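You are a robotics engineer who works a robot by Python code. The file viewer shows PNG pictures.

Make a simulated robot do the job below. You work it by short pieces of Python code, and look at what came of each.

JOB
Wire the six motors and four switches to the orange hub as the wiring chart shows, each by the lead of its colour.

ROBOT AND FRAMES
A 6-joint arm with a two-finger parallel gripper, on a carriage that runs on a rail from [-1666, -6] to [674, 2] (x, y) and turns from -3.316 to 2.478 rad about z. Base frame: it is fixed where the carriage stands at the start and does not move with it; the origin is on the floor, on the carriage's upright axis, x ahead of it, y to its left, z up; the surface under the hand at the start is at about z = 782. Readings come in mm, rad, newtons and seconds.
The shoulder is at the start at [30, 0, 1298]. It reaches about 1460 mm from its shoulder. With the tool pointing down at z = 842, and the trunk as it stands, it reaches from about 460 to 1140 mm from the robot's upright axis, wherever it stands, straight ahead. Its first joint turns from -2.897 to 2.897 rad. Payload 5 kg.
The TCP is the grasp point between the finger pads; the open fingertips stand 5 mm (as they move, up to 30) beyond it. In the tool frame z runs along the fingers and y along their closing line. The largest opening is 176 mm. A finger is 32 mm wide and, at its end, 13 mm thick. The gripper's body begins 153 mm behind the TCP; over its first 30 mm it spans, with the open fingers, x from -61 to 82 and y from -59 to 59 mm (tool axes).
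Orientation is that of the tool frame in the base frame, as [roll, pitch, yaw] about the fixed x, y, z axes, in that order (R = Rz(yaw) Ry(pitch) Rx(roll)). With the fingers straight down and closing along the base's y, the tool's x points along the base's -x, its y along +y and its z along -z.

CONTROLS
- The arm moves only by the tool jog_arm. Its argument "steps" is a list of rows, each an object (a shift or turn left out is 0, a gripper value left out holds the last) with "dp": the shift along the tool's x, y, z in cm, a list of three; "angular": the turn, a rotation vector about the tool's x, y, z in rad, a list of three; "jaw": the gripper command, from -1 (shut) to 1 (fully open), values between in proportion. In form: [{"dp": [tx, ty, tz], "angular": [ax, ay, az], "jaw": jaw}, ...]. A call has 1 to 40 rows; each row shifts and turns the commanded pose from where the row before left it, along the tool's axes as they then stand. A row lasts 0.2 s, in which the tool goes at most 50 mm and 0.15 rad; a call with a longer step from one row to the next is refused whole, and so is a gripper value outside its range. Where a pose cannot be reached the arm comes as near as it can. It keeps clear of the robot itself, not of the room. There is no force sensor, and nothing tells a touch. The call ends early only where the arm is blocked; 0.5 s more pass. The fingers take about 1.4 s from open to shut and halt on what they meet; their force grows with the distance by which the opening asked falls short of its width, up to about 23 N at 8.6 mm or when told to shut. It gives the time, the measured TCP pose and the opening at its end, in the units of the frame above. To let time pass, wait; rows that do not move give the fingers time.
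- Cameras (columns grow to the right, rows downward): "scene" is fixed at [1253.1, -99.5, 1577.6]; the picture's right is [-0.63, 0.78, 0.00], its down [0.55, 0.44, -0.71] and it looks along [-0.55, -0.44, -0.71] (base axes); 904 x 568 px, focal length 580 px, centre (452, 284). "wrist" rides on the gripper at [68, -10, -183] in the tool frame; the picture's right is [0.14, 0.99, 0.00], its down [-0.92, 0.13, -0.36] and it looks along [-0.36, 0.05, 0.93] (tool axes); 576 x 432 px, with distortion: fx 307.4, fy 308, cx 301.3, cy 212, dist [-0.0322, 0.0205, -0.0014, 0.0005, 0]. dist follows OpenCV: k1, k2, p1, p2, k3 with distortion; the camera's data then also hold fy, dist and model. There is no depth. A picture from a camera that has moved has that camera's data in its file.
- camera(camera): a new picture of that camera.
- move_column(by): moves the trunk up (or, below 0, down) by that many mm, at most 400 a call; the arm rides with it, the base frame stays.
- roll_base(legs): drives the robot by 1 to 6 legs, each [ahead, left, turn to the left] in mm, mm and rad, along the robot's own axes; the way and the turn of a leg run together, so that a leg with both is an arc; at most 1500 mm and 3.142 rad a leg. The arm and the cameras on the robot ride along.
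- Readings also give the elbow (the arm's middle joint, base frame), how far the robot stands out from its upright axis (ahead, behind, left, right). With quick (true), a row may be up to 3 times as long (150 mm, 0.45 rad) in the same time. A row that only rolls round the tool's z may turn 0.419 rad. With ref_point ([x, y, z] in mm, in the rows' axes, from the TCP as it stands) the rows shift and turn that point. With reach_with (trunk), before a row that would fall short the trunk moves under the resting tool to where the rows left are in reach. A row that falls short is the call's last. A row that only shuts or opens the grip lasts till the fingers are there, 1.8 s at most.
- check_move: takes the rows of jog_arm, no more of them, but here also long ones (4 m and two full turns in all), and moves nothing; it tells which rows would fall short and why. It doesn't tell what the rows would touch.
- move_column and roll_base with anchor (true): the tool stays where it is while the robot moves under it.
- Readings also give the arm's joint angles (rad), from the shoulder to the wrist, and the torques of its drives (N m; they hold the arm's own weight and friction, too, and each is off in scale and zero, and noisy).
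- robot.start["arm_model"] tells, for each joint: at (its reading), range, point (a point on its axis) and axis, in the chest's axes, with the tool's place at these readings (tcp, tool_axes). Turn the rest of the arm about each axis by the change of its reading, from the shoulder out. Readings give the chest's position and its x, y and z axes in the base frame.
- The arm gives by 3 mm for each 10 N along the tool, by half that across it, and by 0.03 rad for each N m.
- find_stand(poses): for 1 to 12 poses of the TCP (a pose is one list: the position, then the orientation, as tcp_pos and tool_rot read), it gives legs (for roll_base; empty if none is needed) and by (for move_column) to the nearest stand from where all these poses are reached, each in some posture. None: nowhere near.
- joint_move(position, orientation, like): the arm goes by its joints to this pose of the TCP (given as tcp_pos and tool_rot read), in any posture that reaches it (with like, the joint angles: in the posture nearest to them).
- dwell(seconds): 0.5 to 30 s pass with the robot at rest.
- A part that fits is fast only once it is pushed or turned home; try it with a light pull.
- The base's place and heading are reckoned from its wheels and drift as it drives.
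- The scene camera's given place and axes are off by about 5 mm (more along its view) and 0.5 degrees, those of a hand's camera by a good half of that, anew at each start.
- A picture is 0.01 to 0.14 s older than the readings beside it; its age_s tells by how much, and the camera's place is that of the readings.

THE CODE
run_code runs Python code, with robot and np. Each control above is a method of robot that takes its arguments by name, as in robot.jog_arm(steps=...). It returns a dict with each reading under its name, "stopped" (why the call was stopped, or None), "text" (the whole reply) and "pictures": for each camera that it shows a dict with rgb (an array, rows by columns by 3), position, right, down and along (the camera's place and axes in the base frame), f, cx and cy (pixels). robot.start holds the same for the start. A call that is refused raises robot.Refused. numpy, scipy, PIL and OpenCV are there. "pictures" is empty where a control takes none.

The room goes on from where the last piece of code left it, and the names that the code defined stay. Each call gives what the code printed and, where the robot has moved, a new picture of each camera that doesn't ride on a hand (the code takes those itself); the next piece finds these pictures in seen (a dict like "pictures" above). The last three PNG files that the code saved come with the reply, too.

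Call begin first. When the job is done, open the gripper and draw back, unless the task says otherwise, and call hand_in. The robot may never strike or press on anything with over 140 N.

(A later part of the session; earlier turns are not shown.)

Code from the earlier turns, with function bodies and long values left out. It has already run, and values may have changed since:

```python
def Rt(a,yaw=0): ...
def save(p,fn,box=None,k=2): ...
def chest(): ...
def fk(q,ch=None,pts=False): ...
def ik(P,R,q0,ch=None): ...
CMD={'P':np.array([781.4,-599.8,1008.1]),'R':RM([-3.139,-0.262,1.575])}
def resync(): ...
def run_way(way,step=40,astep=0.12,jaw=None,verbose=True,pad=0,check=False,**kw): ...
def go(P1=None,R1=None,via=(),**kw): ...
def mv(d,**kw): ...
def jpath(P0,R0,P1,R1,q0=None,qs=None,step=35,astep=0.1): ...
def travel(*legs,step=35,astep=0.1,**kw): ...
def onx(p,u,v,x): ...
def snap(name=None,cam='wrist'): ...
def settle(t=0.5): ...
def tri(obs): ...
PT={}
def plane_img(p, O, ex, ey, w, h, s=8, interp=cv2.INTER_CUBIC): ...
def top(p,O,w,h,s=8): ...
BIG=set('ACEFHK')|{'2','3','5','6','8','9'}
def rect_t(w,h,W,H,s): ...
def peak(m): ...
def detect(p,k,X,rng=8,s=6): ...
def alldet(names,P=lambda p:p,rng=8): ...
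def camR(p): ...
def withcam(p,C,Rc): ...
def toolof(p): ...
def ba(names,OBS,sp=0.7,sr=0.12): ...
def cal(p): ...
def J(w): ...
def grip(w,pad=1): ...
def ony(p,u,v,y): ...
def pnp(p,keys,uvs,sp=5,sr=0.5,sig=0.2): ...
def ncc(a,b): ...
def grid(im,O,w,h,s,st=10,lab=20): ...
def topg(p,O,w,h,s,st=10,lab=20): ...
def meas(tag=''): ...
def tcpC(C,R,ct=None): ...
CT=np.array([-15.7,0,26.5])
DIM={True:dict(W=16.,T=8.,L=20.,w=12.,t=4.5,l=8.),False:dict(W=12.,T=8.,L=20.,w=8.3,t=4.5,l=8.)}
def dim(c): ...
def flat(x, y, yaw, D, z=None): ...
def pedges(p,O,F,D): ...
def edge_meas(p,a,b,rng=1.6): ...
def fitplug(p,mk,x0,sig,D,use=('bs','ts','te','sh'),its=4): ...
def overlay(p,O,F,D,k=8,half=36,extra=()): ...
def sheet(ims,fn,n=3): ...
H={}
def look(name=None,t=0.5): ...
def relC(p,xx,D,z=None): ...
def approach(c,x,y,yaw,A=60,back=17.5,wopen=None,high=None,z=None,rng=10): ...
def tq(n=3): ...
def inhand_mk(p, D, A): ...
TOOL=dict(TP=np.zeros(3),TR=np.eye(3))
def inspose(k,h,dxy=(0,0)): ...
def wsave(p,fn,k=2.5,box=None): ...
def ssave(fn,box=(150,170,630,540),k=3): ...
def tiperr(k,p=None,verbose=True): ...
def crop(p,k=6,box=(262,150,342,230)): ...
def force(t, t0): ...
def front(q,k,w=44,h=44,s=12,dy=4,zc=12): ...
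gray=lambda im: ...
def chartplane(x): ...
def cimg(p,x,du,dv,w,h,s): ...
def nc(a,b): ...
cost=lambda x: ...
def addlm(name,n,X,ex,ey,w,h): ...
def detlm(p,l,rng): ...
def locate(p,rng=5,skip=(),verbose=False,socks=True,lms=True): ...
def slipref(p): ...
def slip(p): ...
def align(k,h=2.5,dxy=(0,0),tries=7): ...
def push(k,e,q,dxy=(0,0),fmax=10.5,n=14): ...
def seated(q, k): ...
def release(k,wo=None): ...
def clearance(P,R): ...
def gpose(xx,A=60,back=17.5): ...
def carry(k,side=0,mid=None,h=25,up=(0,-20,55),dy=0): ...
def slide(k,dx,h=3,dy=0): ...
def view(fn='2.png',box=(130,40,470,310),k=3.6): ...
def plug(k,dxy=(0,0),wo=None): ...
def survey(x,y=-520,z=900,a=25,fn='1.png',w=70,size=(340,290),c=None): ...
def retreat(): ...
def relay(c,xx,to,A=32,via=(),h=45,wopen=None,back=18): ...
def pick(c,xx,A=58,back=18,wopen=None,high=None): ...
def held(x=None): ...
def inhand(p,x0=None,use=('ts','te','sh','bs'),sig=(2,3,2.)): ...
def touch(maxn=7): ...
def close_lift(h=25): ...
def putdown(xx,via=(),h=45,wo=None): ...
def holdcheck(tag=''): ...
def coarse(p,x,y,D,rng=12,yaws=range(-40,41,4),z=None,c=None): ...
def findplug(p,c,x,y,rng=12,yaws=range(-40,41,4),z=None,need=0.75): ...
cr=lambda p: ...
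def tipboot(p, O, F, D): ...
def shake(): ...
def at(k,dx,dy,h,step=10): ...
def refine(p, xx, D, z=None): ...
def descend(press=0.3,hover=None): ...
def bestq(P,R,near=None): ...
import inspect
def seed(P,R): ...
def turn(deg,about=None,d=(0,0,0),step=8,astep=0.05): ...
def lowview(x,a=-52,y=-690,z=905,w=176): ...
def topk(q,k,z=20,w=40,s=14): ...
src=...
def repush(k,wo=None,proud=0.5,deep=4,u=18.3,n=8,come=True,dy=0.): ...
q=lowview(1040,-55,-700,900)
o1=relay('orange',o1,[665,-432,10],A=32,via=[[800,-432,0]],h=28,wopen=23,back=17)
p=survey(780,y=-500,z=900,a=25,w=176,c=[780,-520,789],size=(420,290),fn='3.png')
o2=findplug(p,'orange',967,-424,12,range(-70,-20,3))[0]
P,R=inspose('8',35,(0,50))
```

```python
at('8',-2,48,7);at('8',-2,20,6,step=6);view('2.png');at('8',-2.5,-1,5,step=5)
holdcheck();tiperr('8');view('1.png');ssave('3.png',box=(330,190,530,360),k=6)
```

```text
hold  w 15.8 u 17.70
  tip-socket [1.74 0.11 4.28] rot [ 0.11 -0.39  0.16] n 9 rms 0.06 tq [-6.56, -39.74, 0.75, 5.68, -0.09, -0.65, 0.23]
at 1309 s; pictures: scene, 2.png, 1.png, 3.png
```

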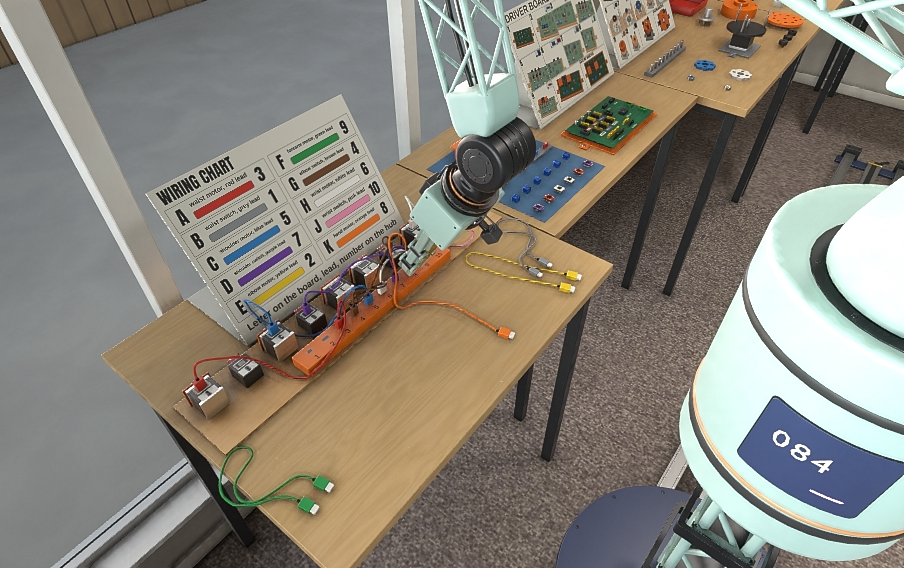

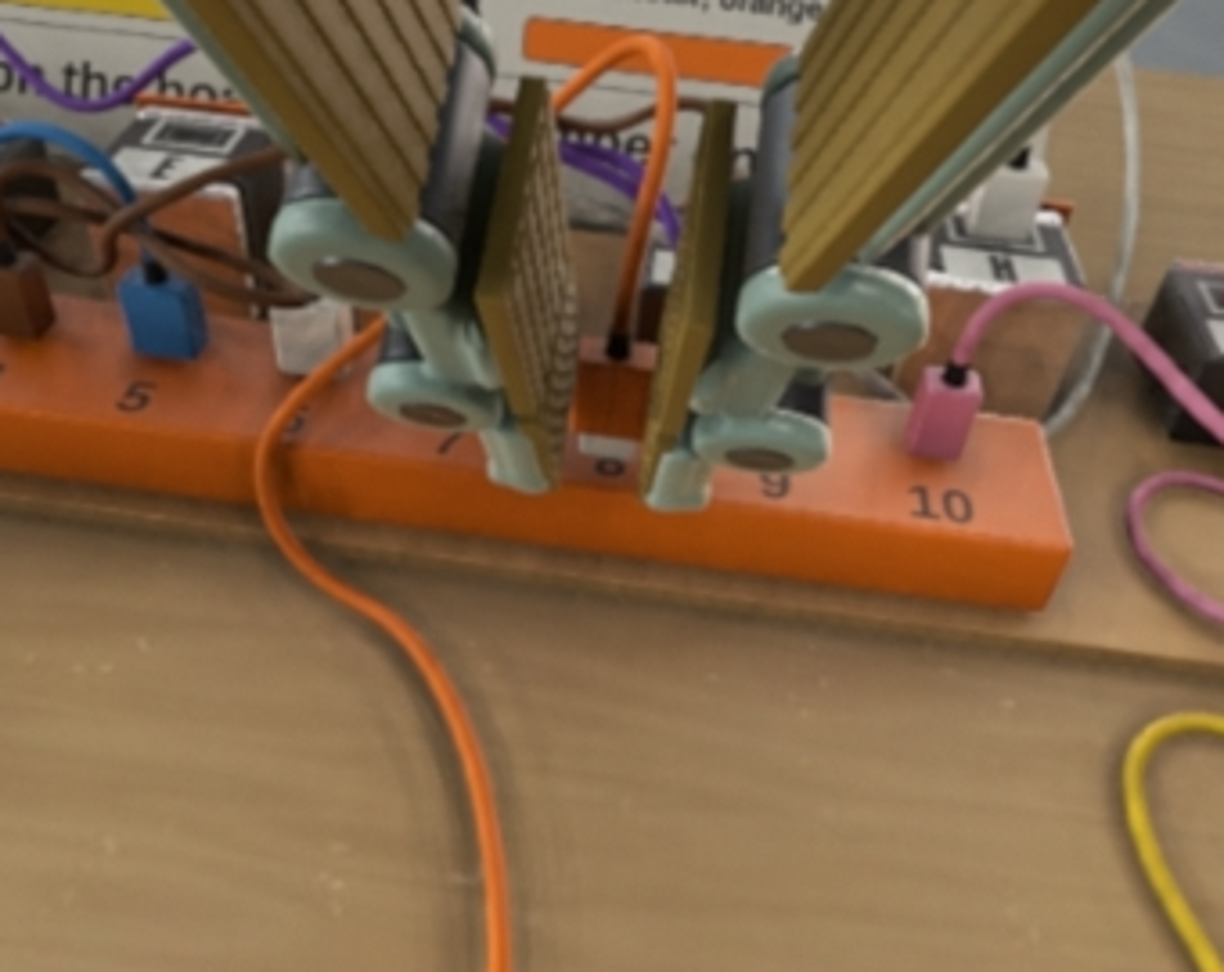

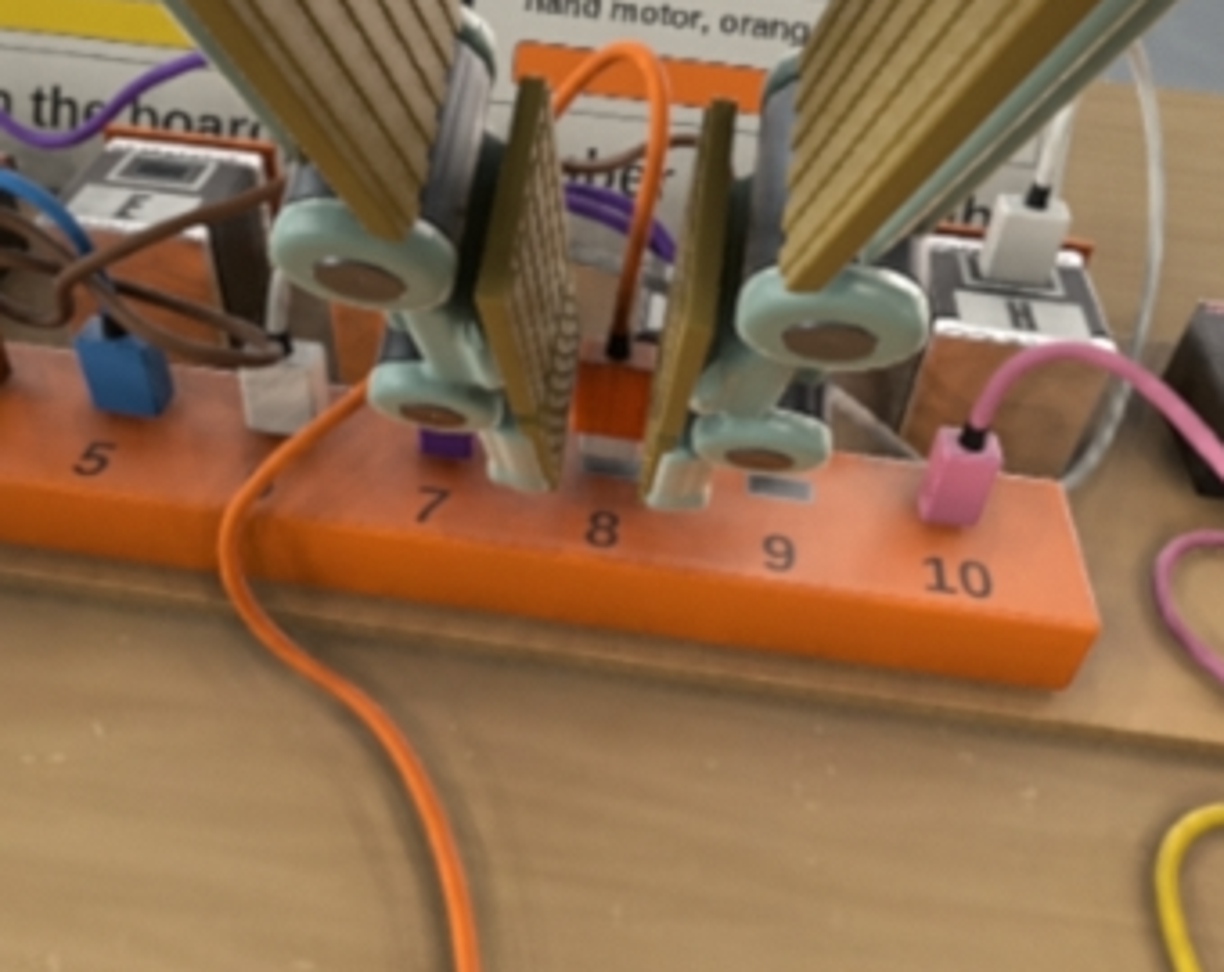

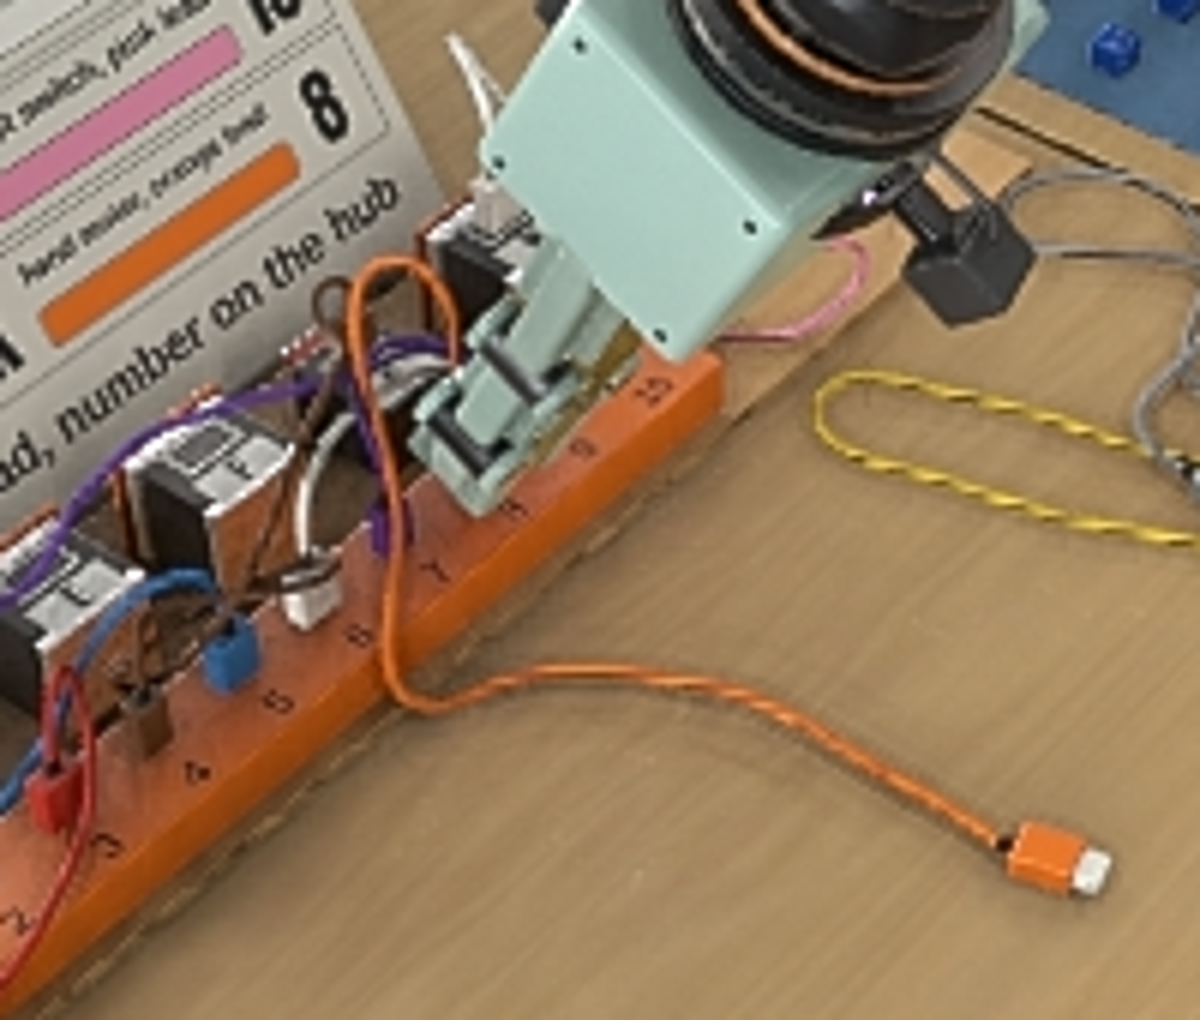

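```python
st=plug('8',wo=22);print(st)
if st=='home':
    mv([0,20,14],step=8,verbose=False);view('3.png');mv([0,10,55],step=20,verbose=False)
    p=survey(680,y=-500,z=900,a=25,w=176,c=[660,-520,789],size=(330,290),fn='2.png')
    o1=findplug(p,'orange',668,-445,30,range(-20,81,4))[0];print(o1,[clearance(*gpose(o1,A_,17.5)) for A_ in(58,60)])
```

```text
aligned after 2 [ 0.26 -0.29  3.02] rot [0.21 0.31 0.17] n 10 rms 0.05
  cmd 1.5 tip [-0.38  0.62  1.88] slip -0.0 (1.00) depth 1.9 F [-0.  -1.  -1.2] n 10
  cmd 0.0 tip [0.14 0.56 1.07] slip 0.0 (0.99) depth 1.1 F [-0.9  3.7  2.7] n 10
  cmd -1.5 tip [ 0.16  0.16 -0.21] slip 0.1 (0.98) depth -0.1 F [0.1 4.3 4.7] n 9
  cmd -3.0 tip [ 0.03  0.22 -0.96] slip 0.2 (0.98) depth -0.8 F [-0.8  1.   5.4] n 7
  cmd -4.5 tip [ 0.04 -0.01 -1.91] slip 0.2 (0.98) depth -1.7 F [0.4 2.1 5.3] n 7
  cmd -6.0 tip [ 0.08 -0.42 -2.73] slip 0.2 (0.95) depth -2.5 F [-0.   1.7  7.4] n 7
  cmd -7.5 tip [ 0.29 -0.41 -5.07] slip 0.3 (0.93) depth -4.7 F [-1.6  1.3  5.2] n 6
  cmd -9.0 tip [ 0.35 -0.46 -6.32] slip 0.4 (0.95) depth -5.9 F [-1.9  0.3  4.9] n 5
  cmd -10.5 tip [ 0.32 -0.46 -7.12] slip 0.4 (0.93) depth -6.8 F [-1.   1.5  9.4] n 5
  cmd -12.0 tip [ 0.34 -0.47 -7.16] slip 0.4 (0.93) depth -6.8 F [-1.3 -0.2  8.7] n 5
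  cmd -13.5 tip [ 0.32 -0.4  -7.21] slip 0.3 (0.95) depth -6.9 F [-0.4 -0.4 12.5] n 5
  cmd -15.0 tip [ 0.42 -0.53 -7.61] slip 0.7 (0.94) depth -6.9 F [-1.3 -1.1 13.5] n 5
  -> home
  released; seat [0.12, 8, 0.84, 10]
  seat [0.43, 13, 2.09, 11]
home
[ 663.04 -453.99    3.75] [{'hub': 30, 'dev': 47, 'plug': 21, 'chart': 44}, {'hub': 24, 'dev': 39, 'plug': 14, 'chart': 32}]
at 1342 s; pictures: scene, 1.png, 3.png, 2.png
```

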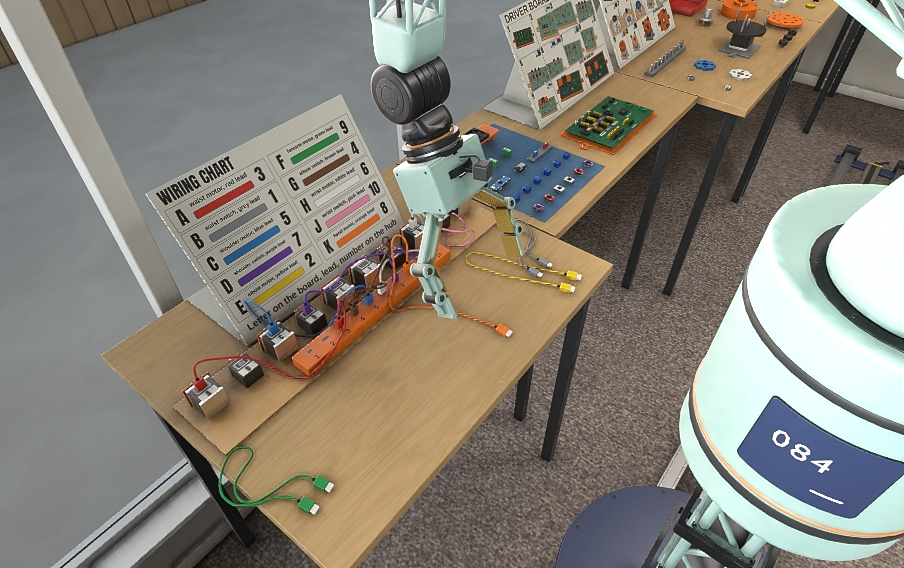

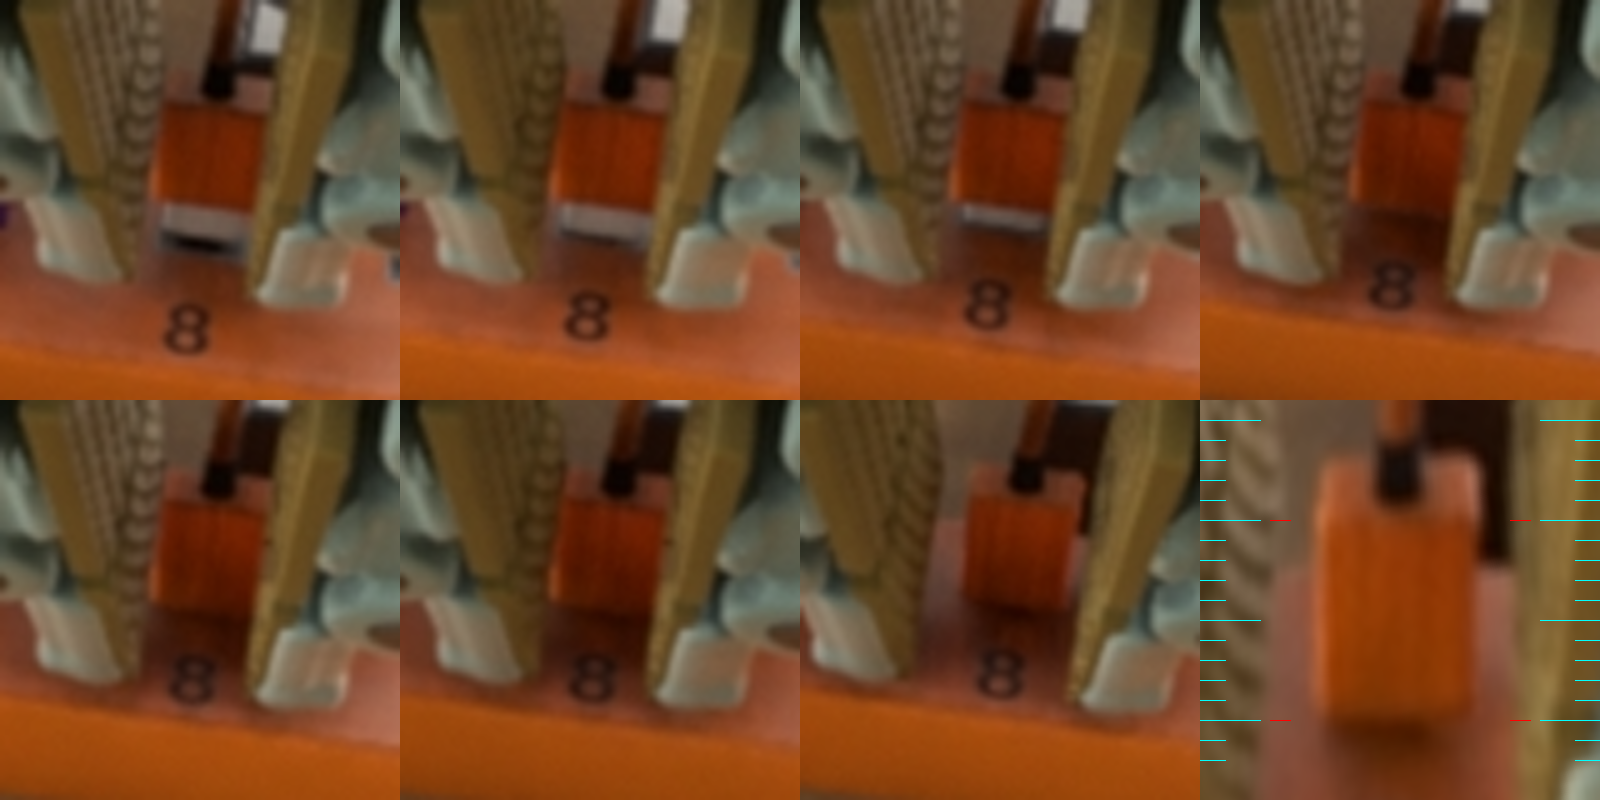

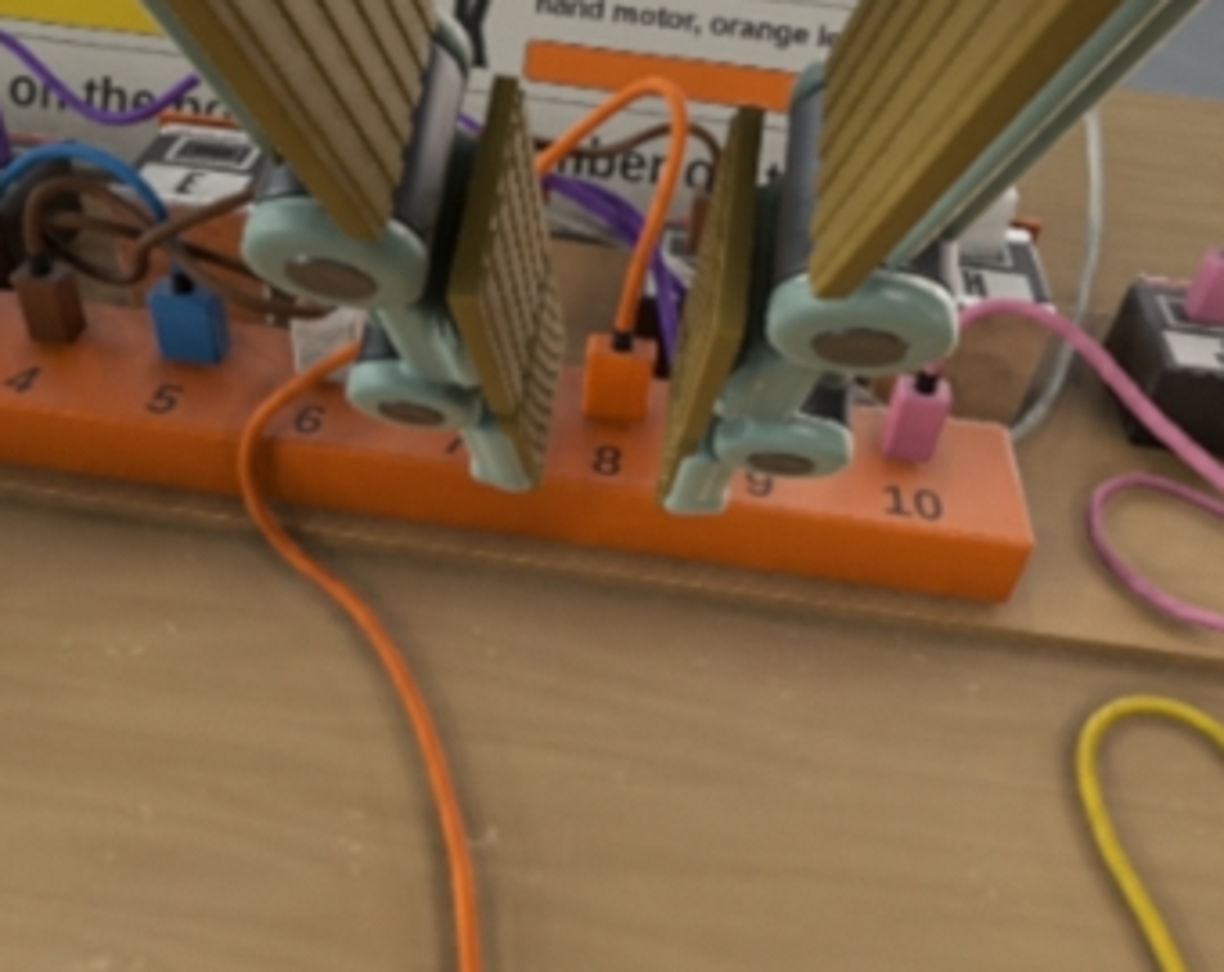

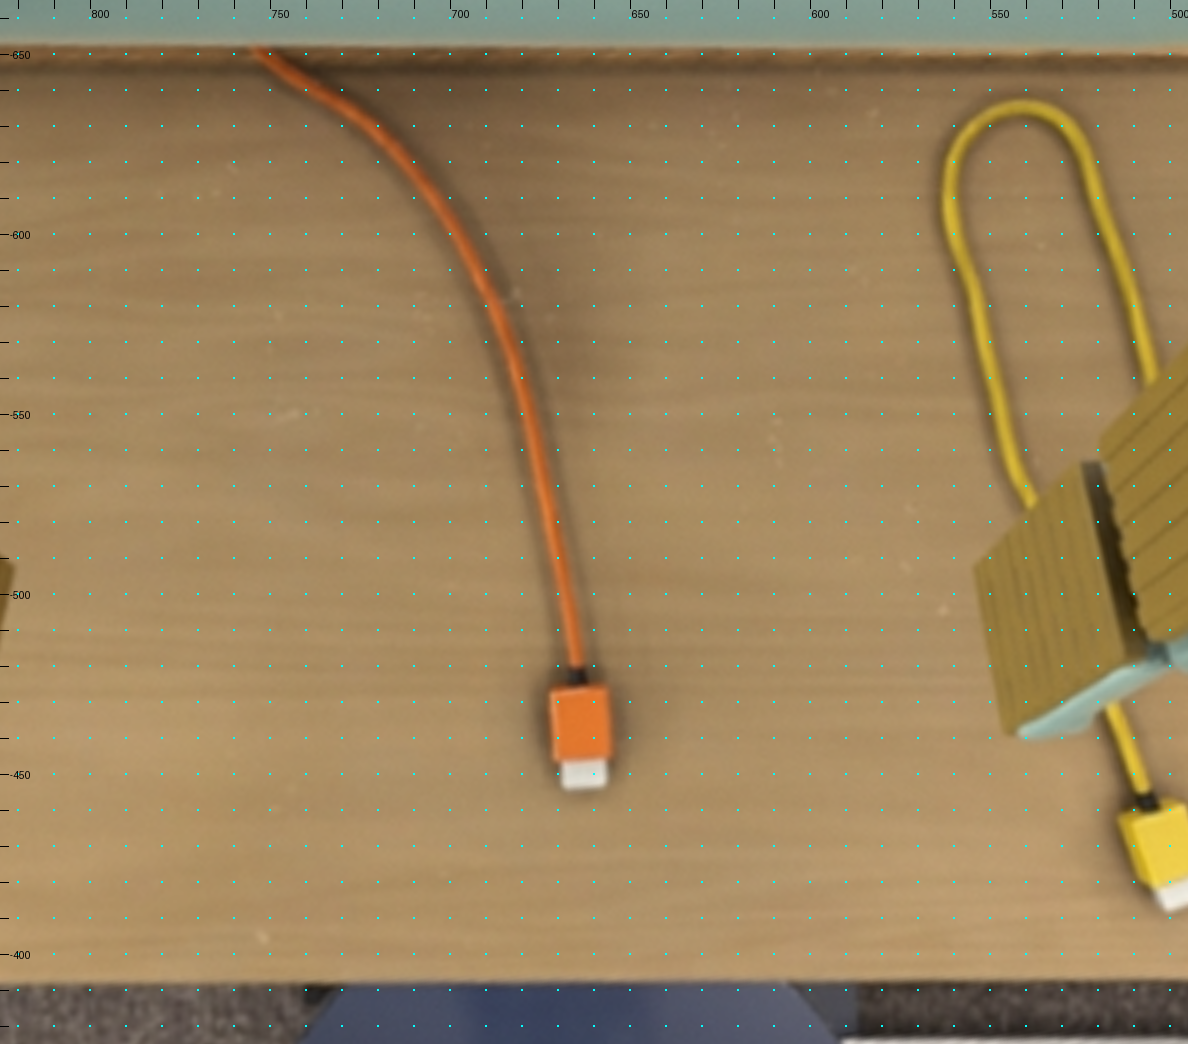

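```python
pick('orange',o1,A=58.5,back=17,wopen=25)
holdcheck();shake();holdcheck('shaken')
mv([0,0,35],step=15,verbose=False)
travel(([580,-520,900],Rt(28)),([480,-600,920],Rt(0)),step=22,astep=0.08,verbose=False)
holdcheck();ssave('3.png')
P,R=inspose('K',25,(0,0))
travel((P+[0,40,25],R),step=22,astep=0.08,verbose=False);go(P,R,step=12,verbose=False)
holdcheck();tiperr('K');view('1.png');ssave('2.png')
```

```text
clear {'hub': 28, 'dev': 45, 'plug': 19, 'chart': 41}
plug [ 664.35 -455.27    3.42] score 1.01 res [0.0, 0.04, 0.09, 0.03, -0.09, -0.03, 0.0, -0.02, -0.08, 0.02] relC (array([  1.84, -13.49,  32.52]), np.float64(0.3692325819165145))
  plug [ 663.24 -456.83    1.88] C rel [  1.88 -15.55  10.7 ] yaw err 1.9
  plug [ 663.22 -456.83    0.07] C rel [  1.89 -17.74   3.75] yaw err 2.0
  touch after 1 F [-0.2  0.6  2.5]
  down: plug [ 663.31 -454.94   -1.83] C rel [  0.37 -17.87   0.11] 1.9510159544911199 in hand [ 0.13 17.73 -1.48]
  shut w 15.8 [ 0.23 18.27 -0.39]
  lifted w 15.8 [ 0.18 18.33 -0.21] [-0.3, -0.29, -0.59, -0.0, 0.22, -0.1, -0.0]
  hold  w 15.8 u 18.34
  hold shaken w 15.8 u 18.25
  hold  w 15.8 u 18.25
  hold  w 15.8 u 18.10
  tip-socket [ 5.03 -0.6  21.77] rot [ 0.18 -0.27 -0.06] n 9 rms 0.09 tq [-5.65, -44.01, 1.76, 0.3, -0.07, -0.87, 0.06]
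at 1369 s; pictures: scene, 3.png, 1.png, 2.png
```

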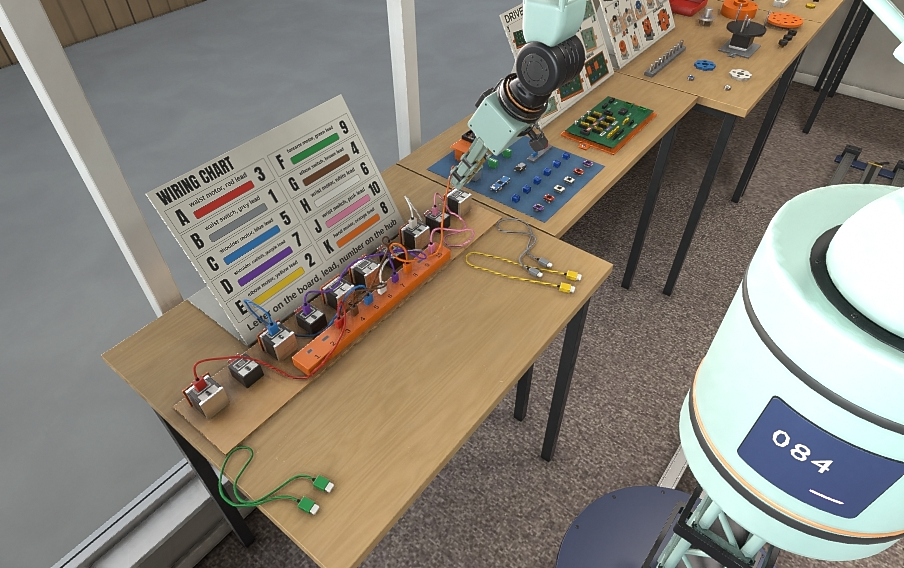

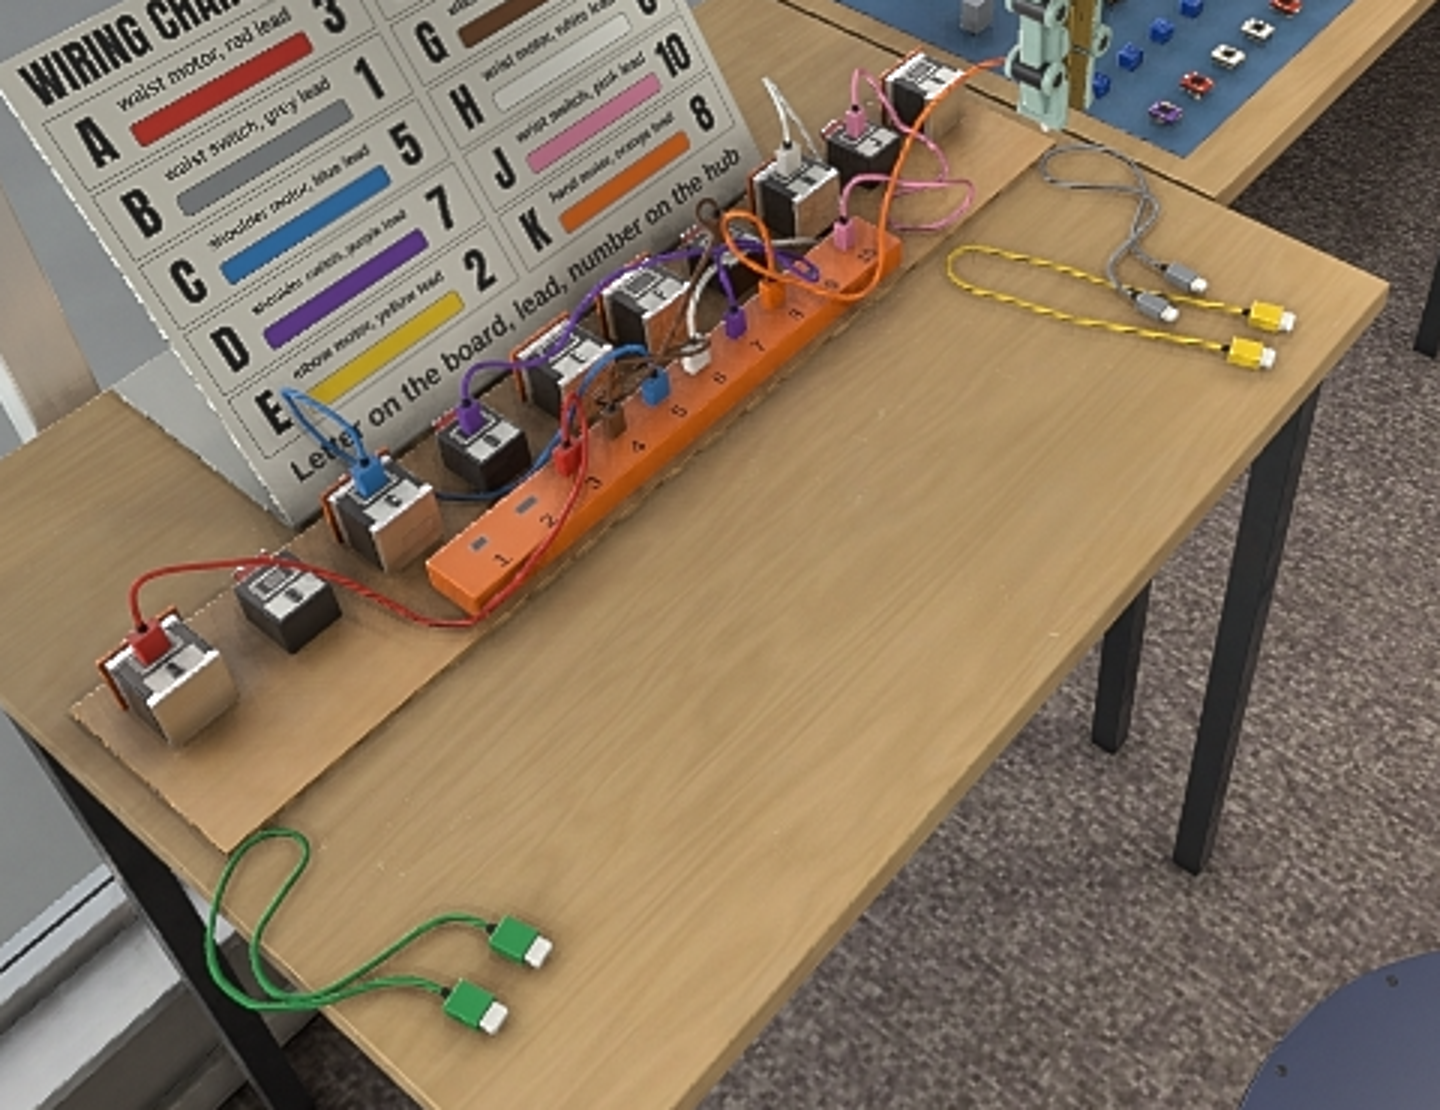

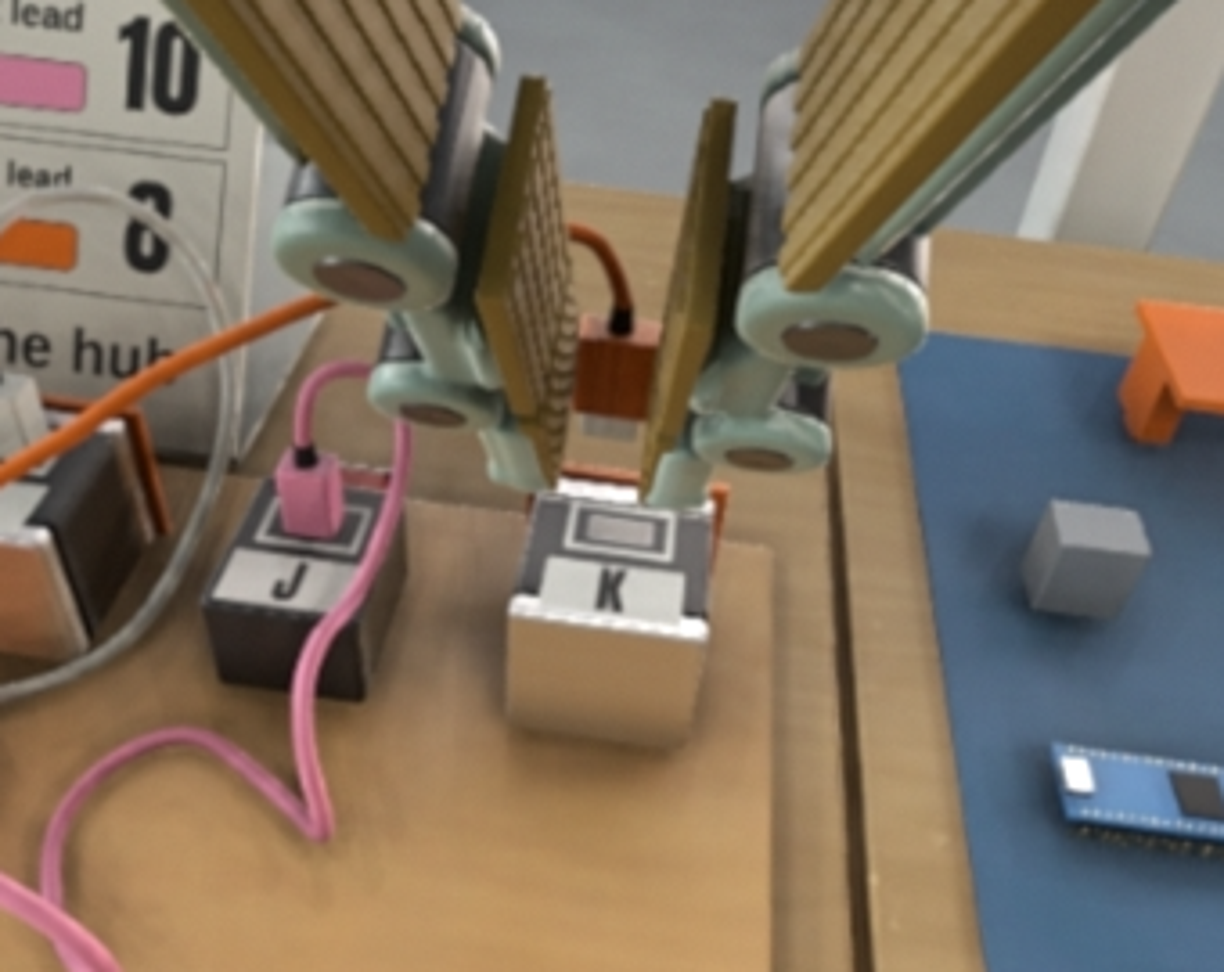

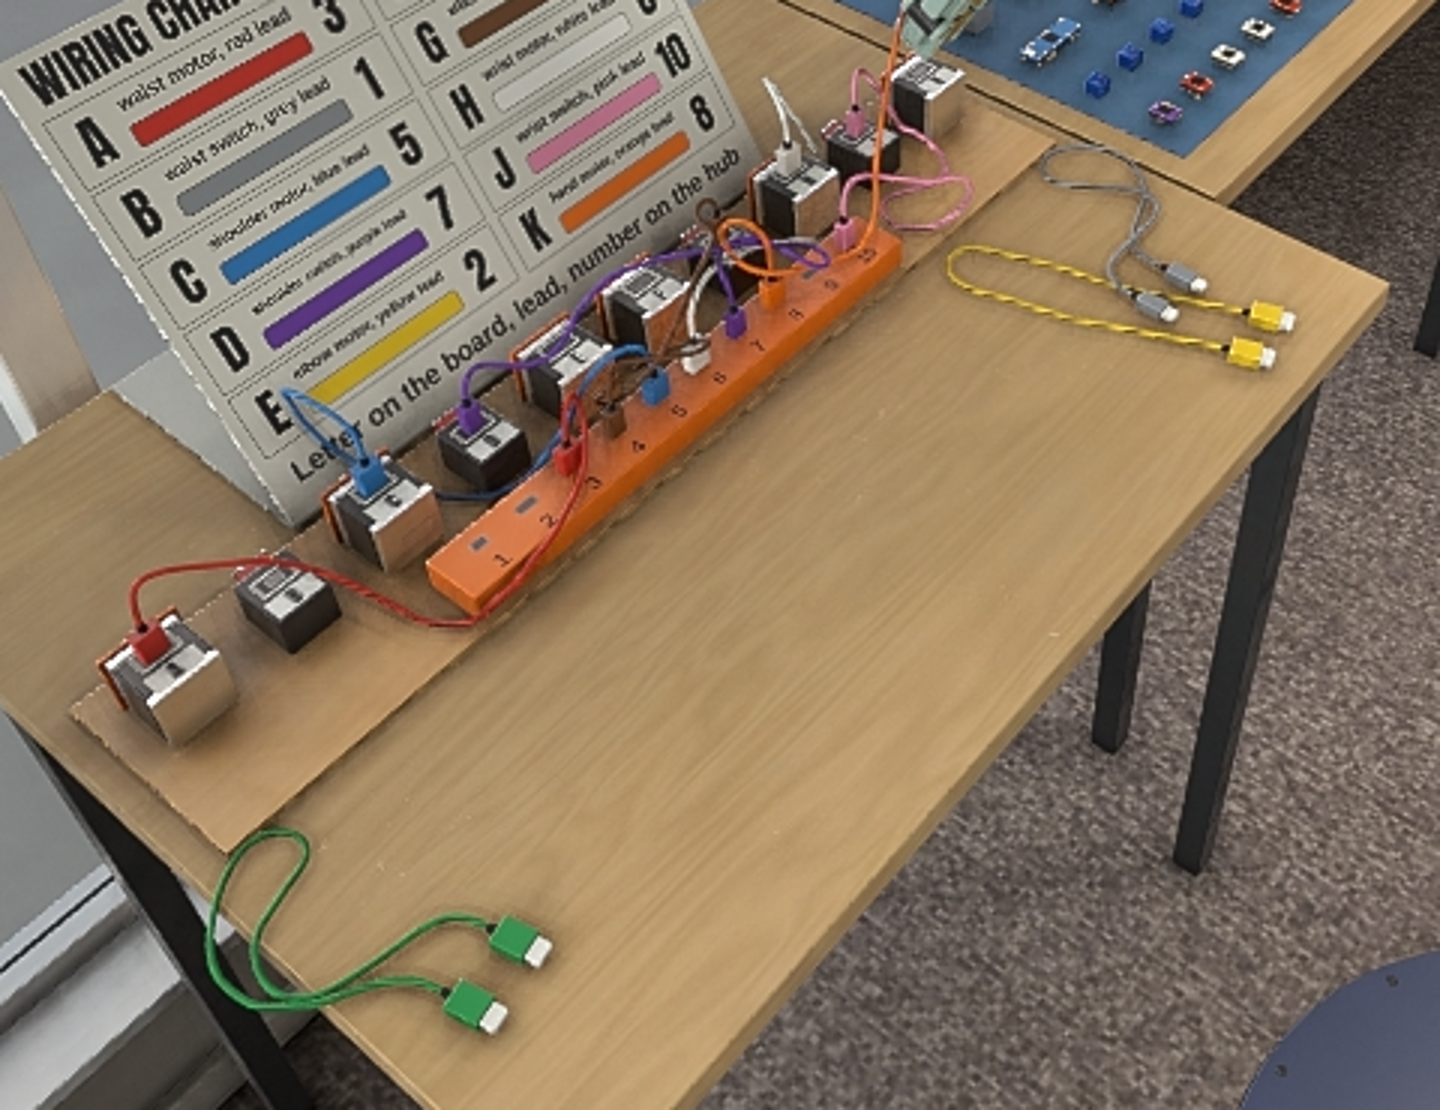

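```python
p=look();ims=list(H['ims'])
for u0 in(18.3,13):
    x,res,im=inhand(p,[0,u0,0]);print(u0,x,res);ims.append(im)
x,res,im=inhand(H['ref'],[0,13,0]);print(x,res);ims.append(im)
sheet(ims,'1.png',3)
```

```text
18.3 [-0.1  18.81 -0.43] [('bs', 0.91), ('bs', 0.98), ('te', -0.61), ('sh', 0.79), ('bs', 0.6), ('bs', -1.0), ('te', 0.49), ('sh', -0.71)]
13 [-0.31 11.96 -0.13] [('bs', 0.96), ('bs', -1.23), ('ts', 0.98), ('te', 0.35), ('sh', -0.08), ('bs', -0.21), ('bs', 0.42), ('ts', 0.49), ('te', -0.28), ('sh', 0.03)]
[ 0.08 11.98 -0.69] [('bs', 1.19), ('bs', -0.38), ('te', 0.06), ('sh', -0.03), ('bs', 0.11), ('bs', 0.0), ('ts', -0.34), ('te', -0.03), ('sh', 0.0)]
at 1370 s; pictures: scene, 1.png
```

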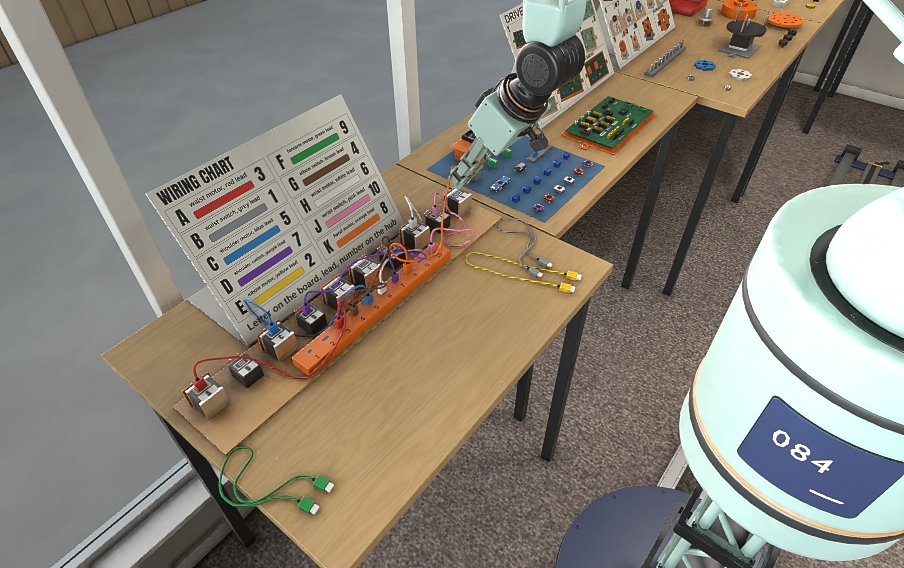

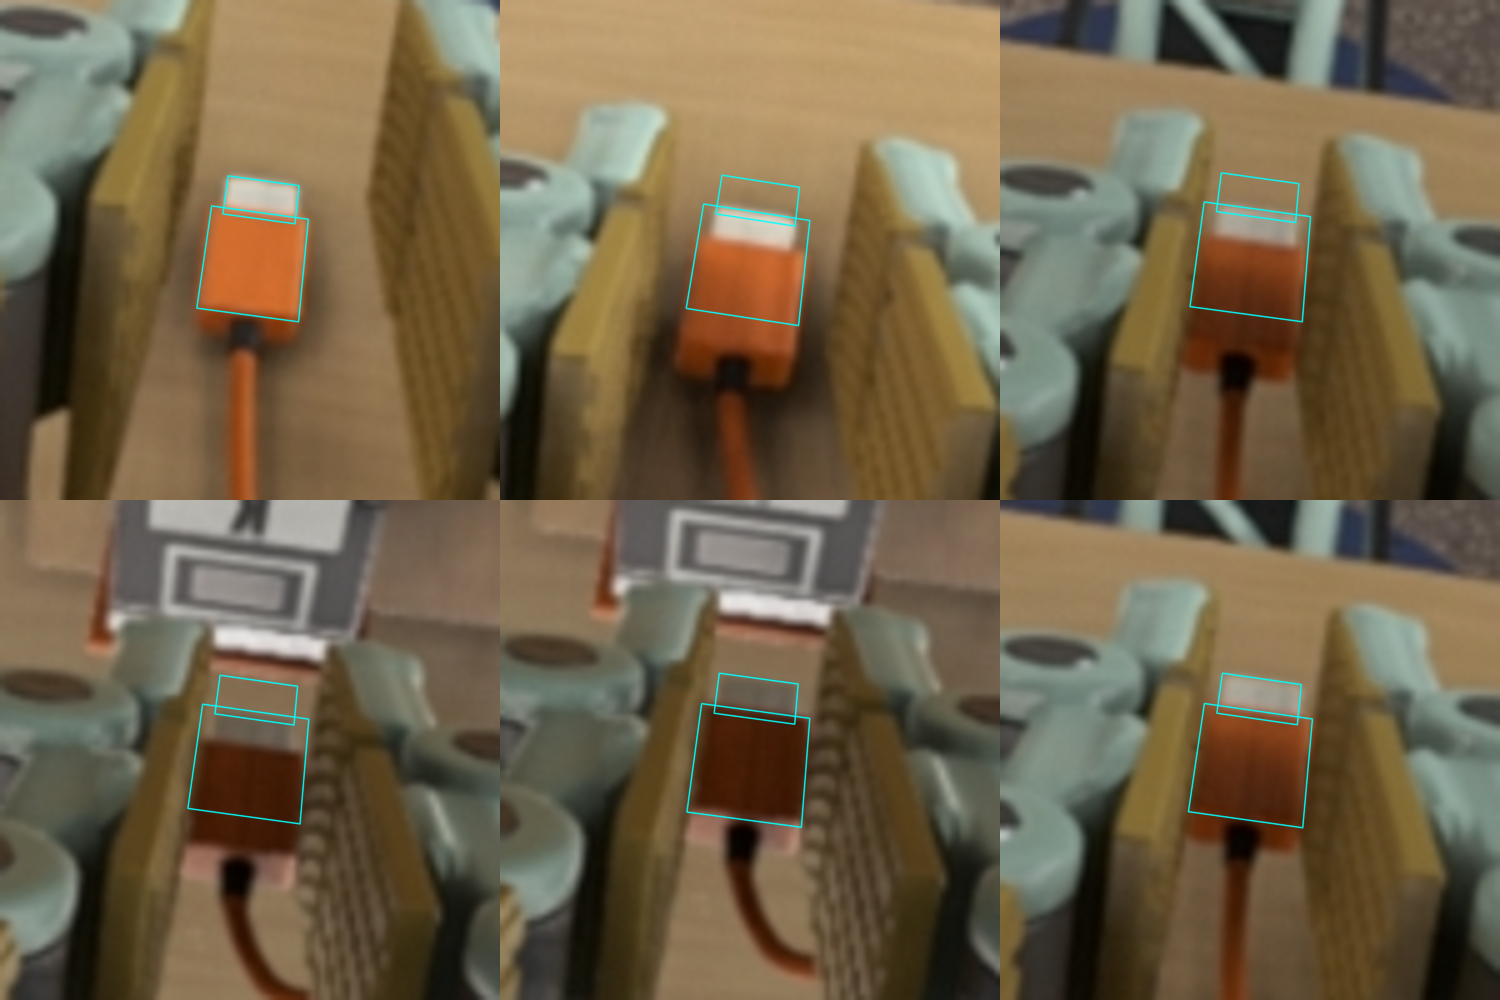

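```python
def uscore(p,O,F,D):
    t=plane_img(p,O+F@np.array([0,5,D['t']/2]),F[:,0],-F[:,1],D['w']-3,4.5,3).astype(np.float32).min(2).mean()
    b=plane_img(p,O+F@np.array([0,-3,D['T']/2]),F[:,0],-F[:,1],D['w']-3,5,3).astype(np.float32).min(2).mean()
    return t-b
def ufind(p,v=0,us=np.arange(7,26,.5)):
    mk=inhand_mk(p,H['D'],H['A']);s=[uscore(p,*mk([v,u,0]),H['D']) for u in us];return us[int(np.argmax(s))],max(s)
_inhand=inhand
def inhand(p,x0=None,use=('ts','te','sh','bs'),sig=(2,3,2.)):
    x0=list(H.get('ih',[0,H['back'],0]) if x0 is None else x0)
    u,s=ufind(p)
    if abs(u-x0[1])>2.2 and s>15: print('   (u search: %.1f instead of %.1f, score %d)'%(u,x0[1],s));x0[1]=u
    return _inhand(p,x0,use,sig)
_refine=refine
def refine(p,xx,D,z=None):
    O,F=flat(*xx,D,z);ds=np.arange(-10,8,.5);s=[uscore(p,O+F[:,1]*d,F,D) for d in ds];d=ds[int(np.argmax(s))]
    if abs(d)>2 and max(s)>15: print('   (plug moved %.1f along its axis)'%d);xx=np.r_[(O+F[:,1]*d)[:2],xx[2]]
    return _refine(p,xx,D,z)
print(ufind(p),ufind(H['ref']),ufind(H['pdown']))
H['ih']=np.array([0.1,12.0,0])
def lay(xx,h):
    O,F=inhand_mk(TOOL,H['D'],H['A'])([H['ih'][0],H['ih'][1],0]);Ow,Fw=flat(*xx,H['D']);R=Fw@F.T;return Ow+[0,0,h]-R@O,R
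xx=[608,-452,0];P,R=lay(xx,0);print(clearance(P,R))
mv([0,35,30],step=15,verbose=False)
travel(([480,-600,920],Rt(0)),([570,-510,900],Rt(28)),lay(xx,55),step=22,astep=0.08,verbose=False)
go(*lay(xx,8),step=12,verbose=False);p=look();off=p['TP']-CMD['P'];H['tfree']=tq(3)
P,R=lay(xx,0.8);go(P-off,R,step=4,verbose=False);holdcheck()
view('1.png');ssave('2.png')
```

```text
(np.float64(11.5), np.float32(70.99145)) (np.float64(11.5), np.float32(116.26761)) (np.float64(11.0), np.float32(143.35782))
{'hub': 30, 'dev': 49, 'plug': 23, 'chart': 47}
  hold  w 15.8 u 12.08
at 1380 s; pictures: scene, 1.png, 2.png
```

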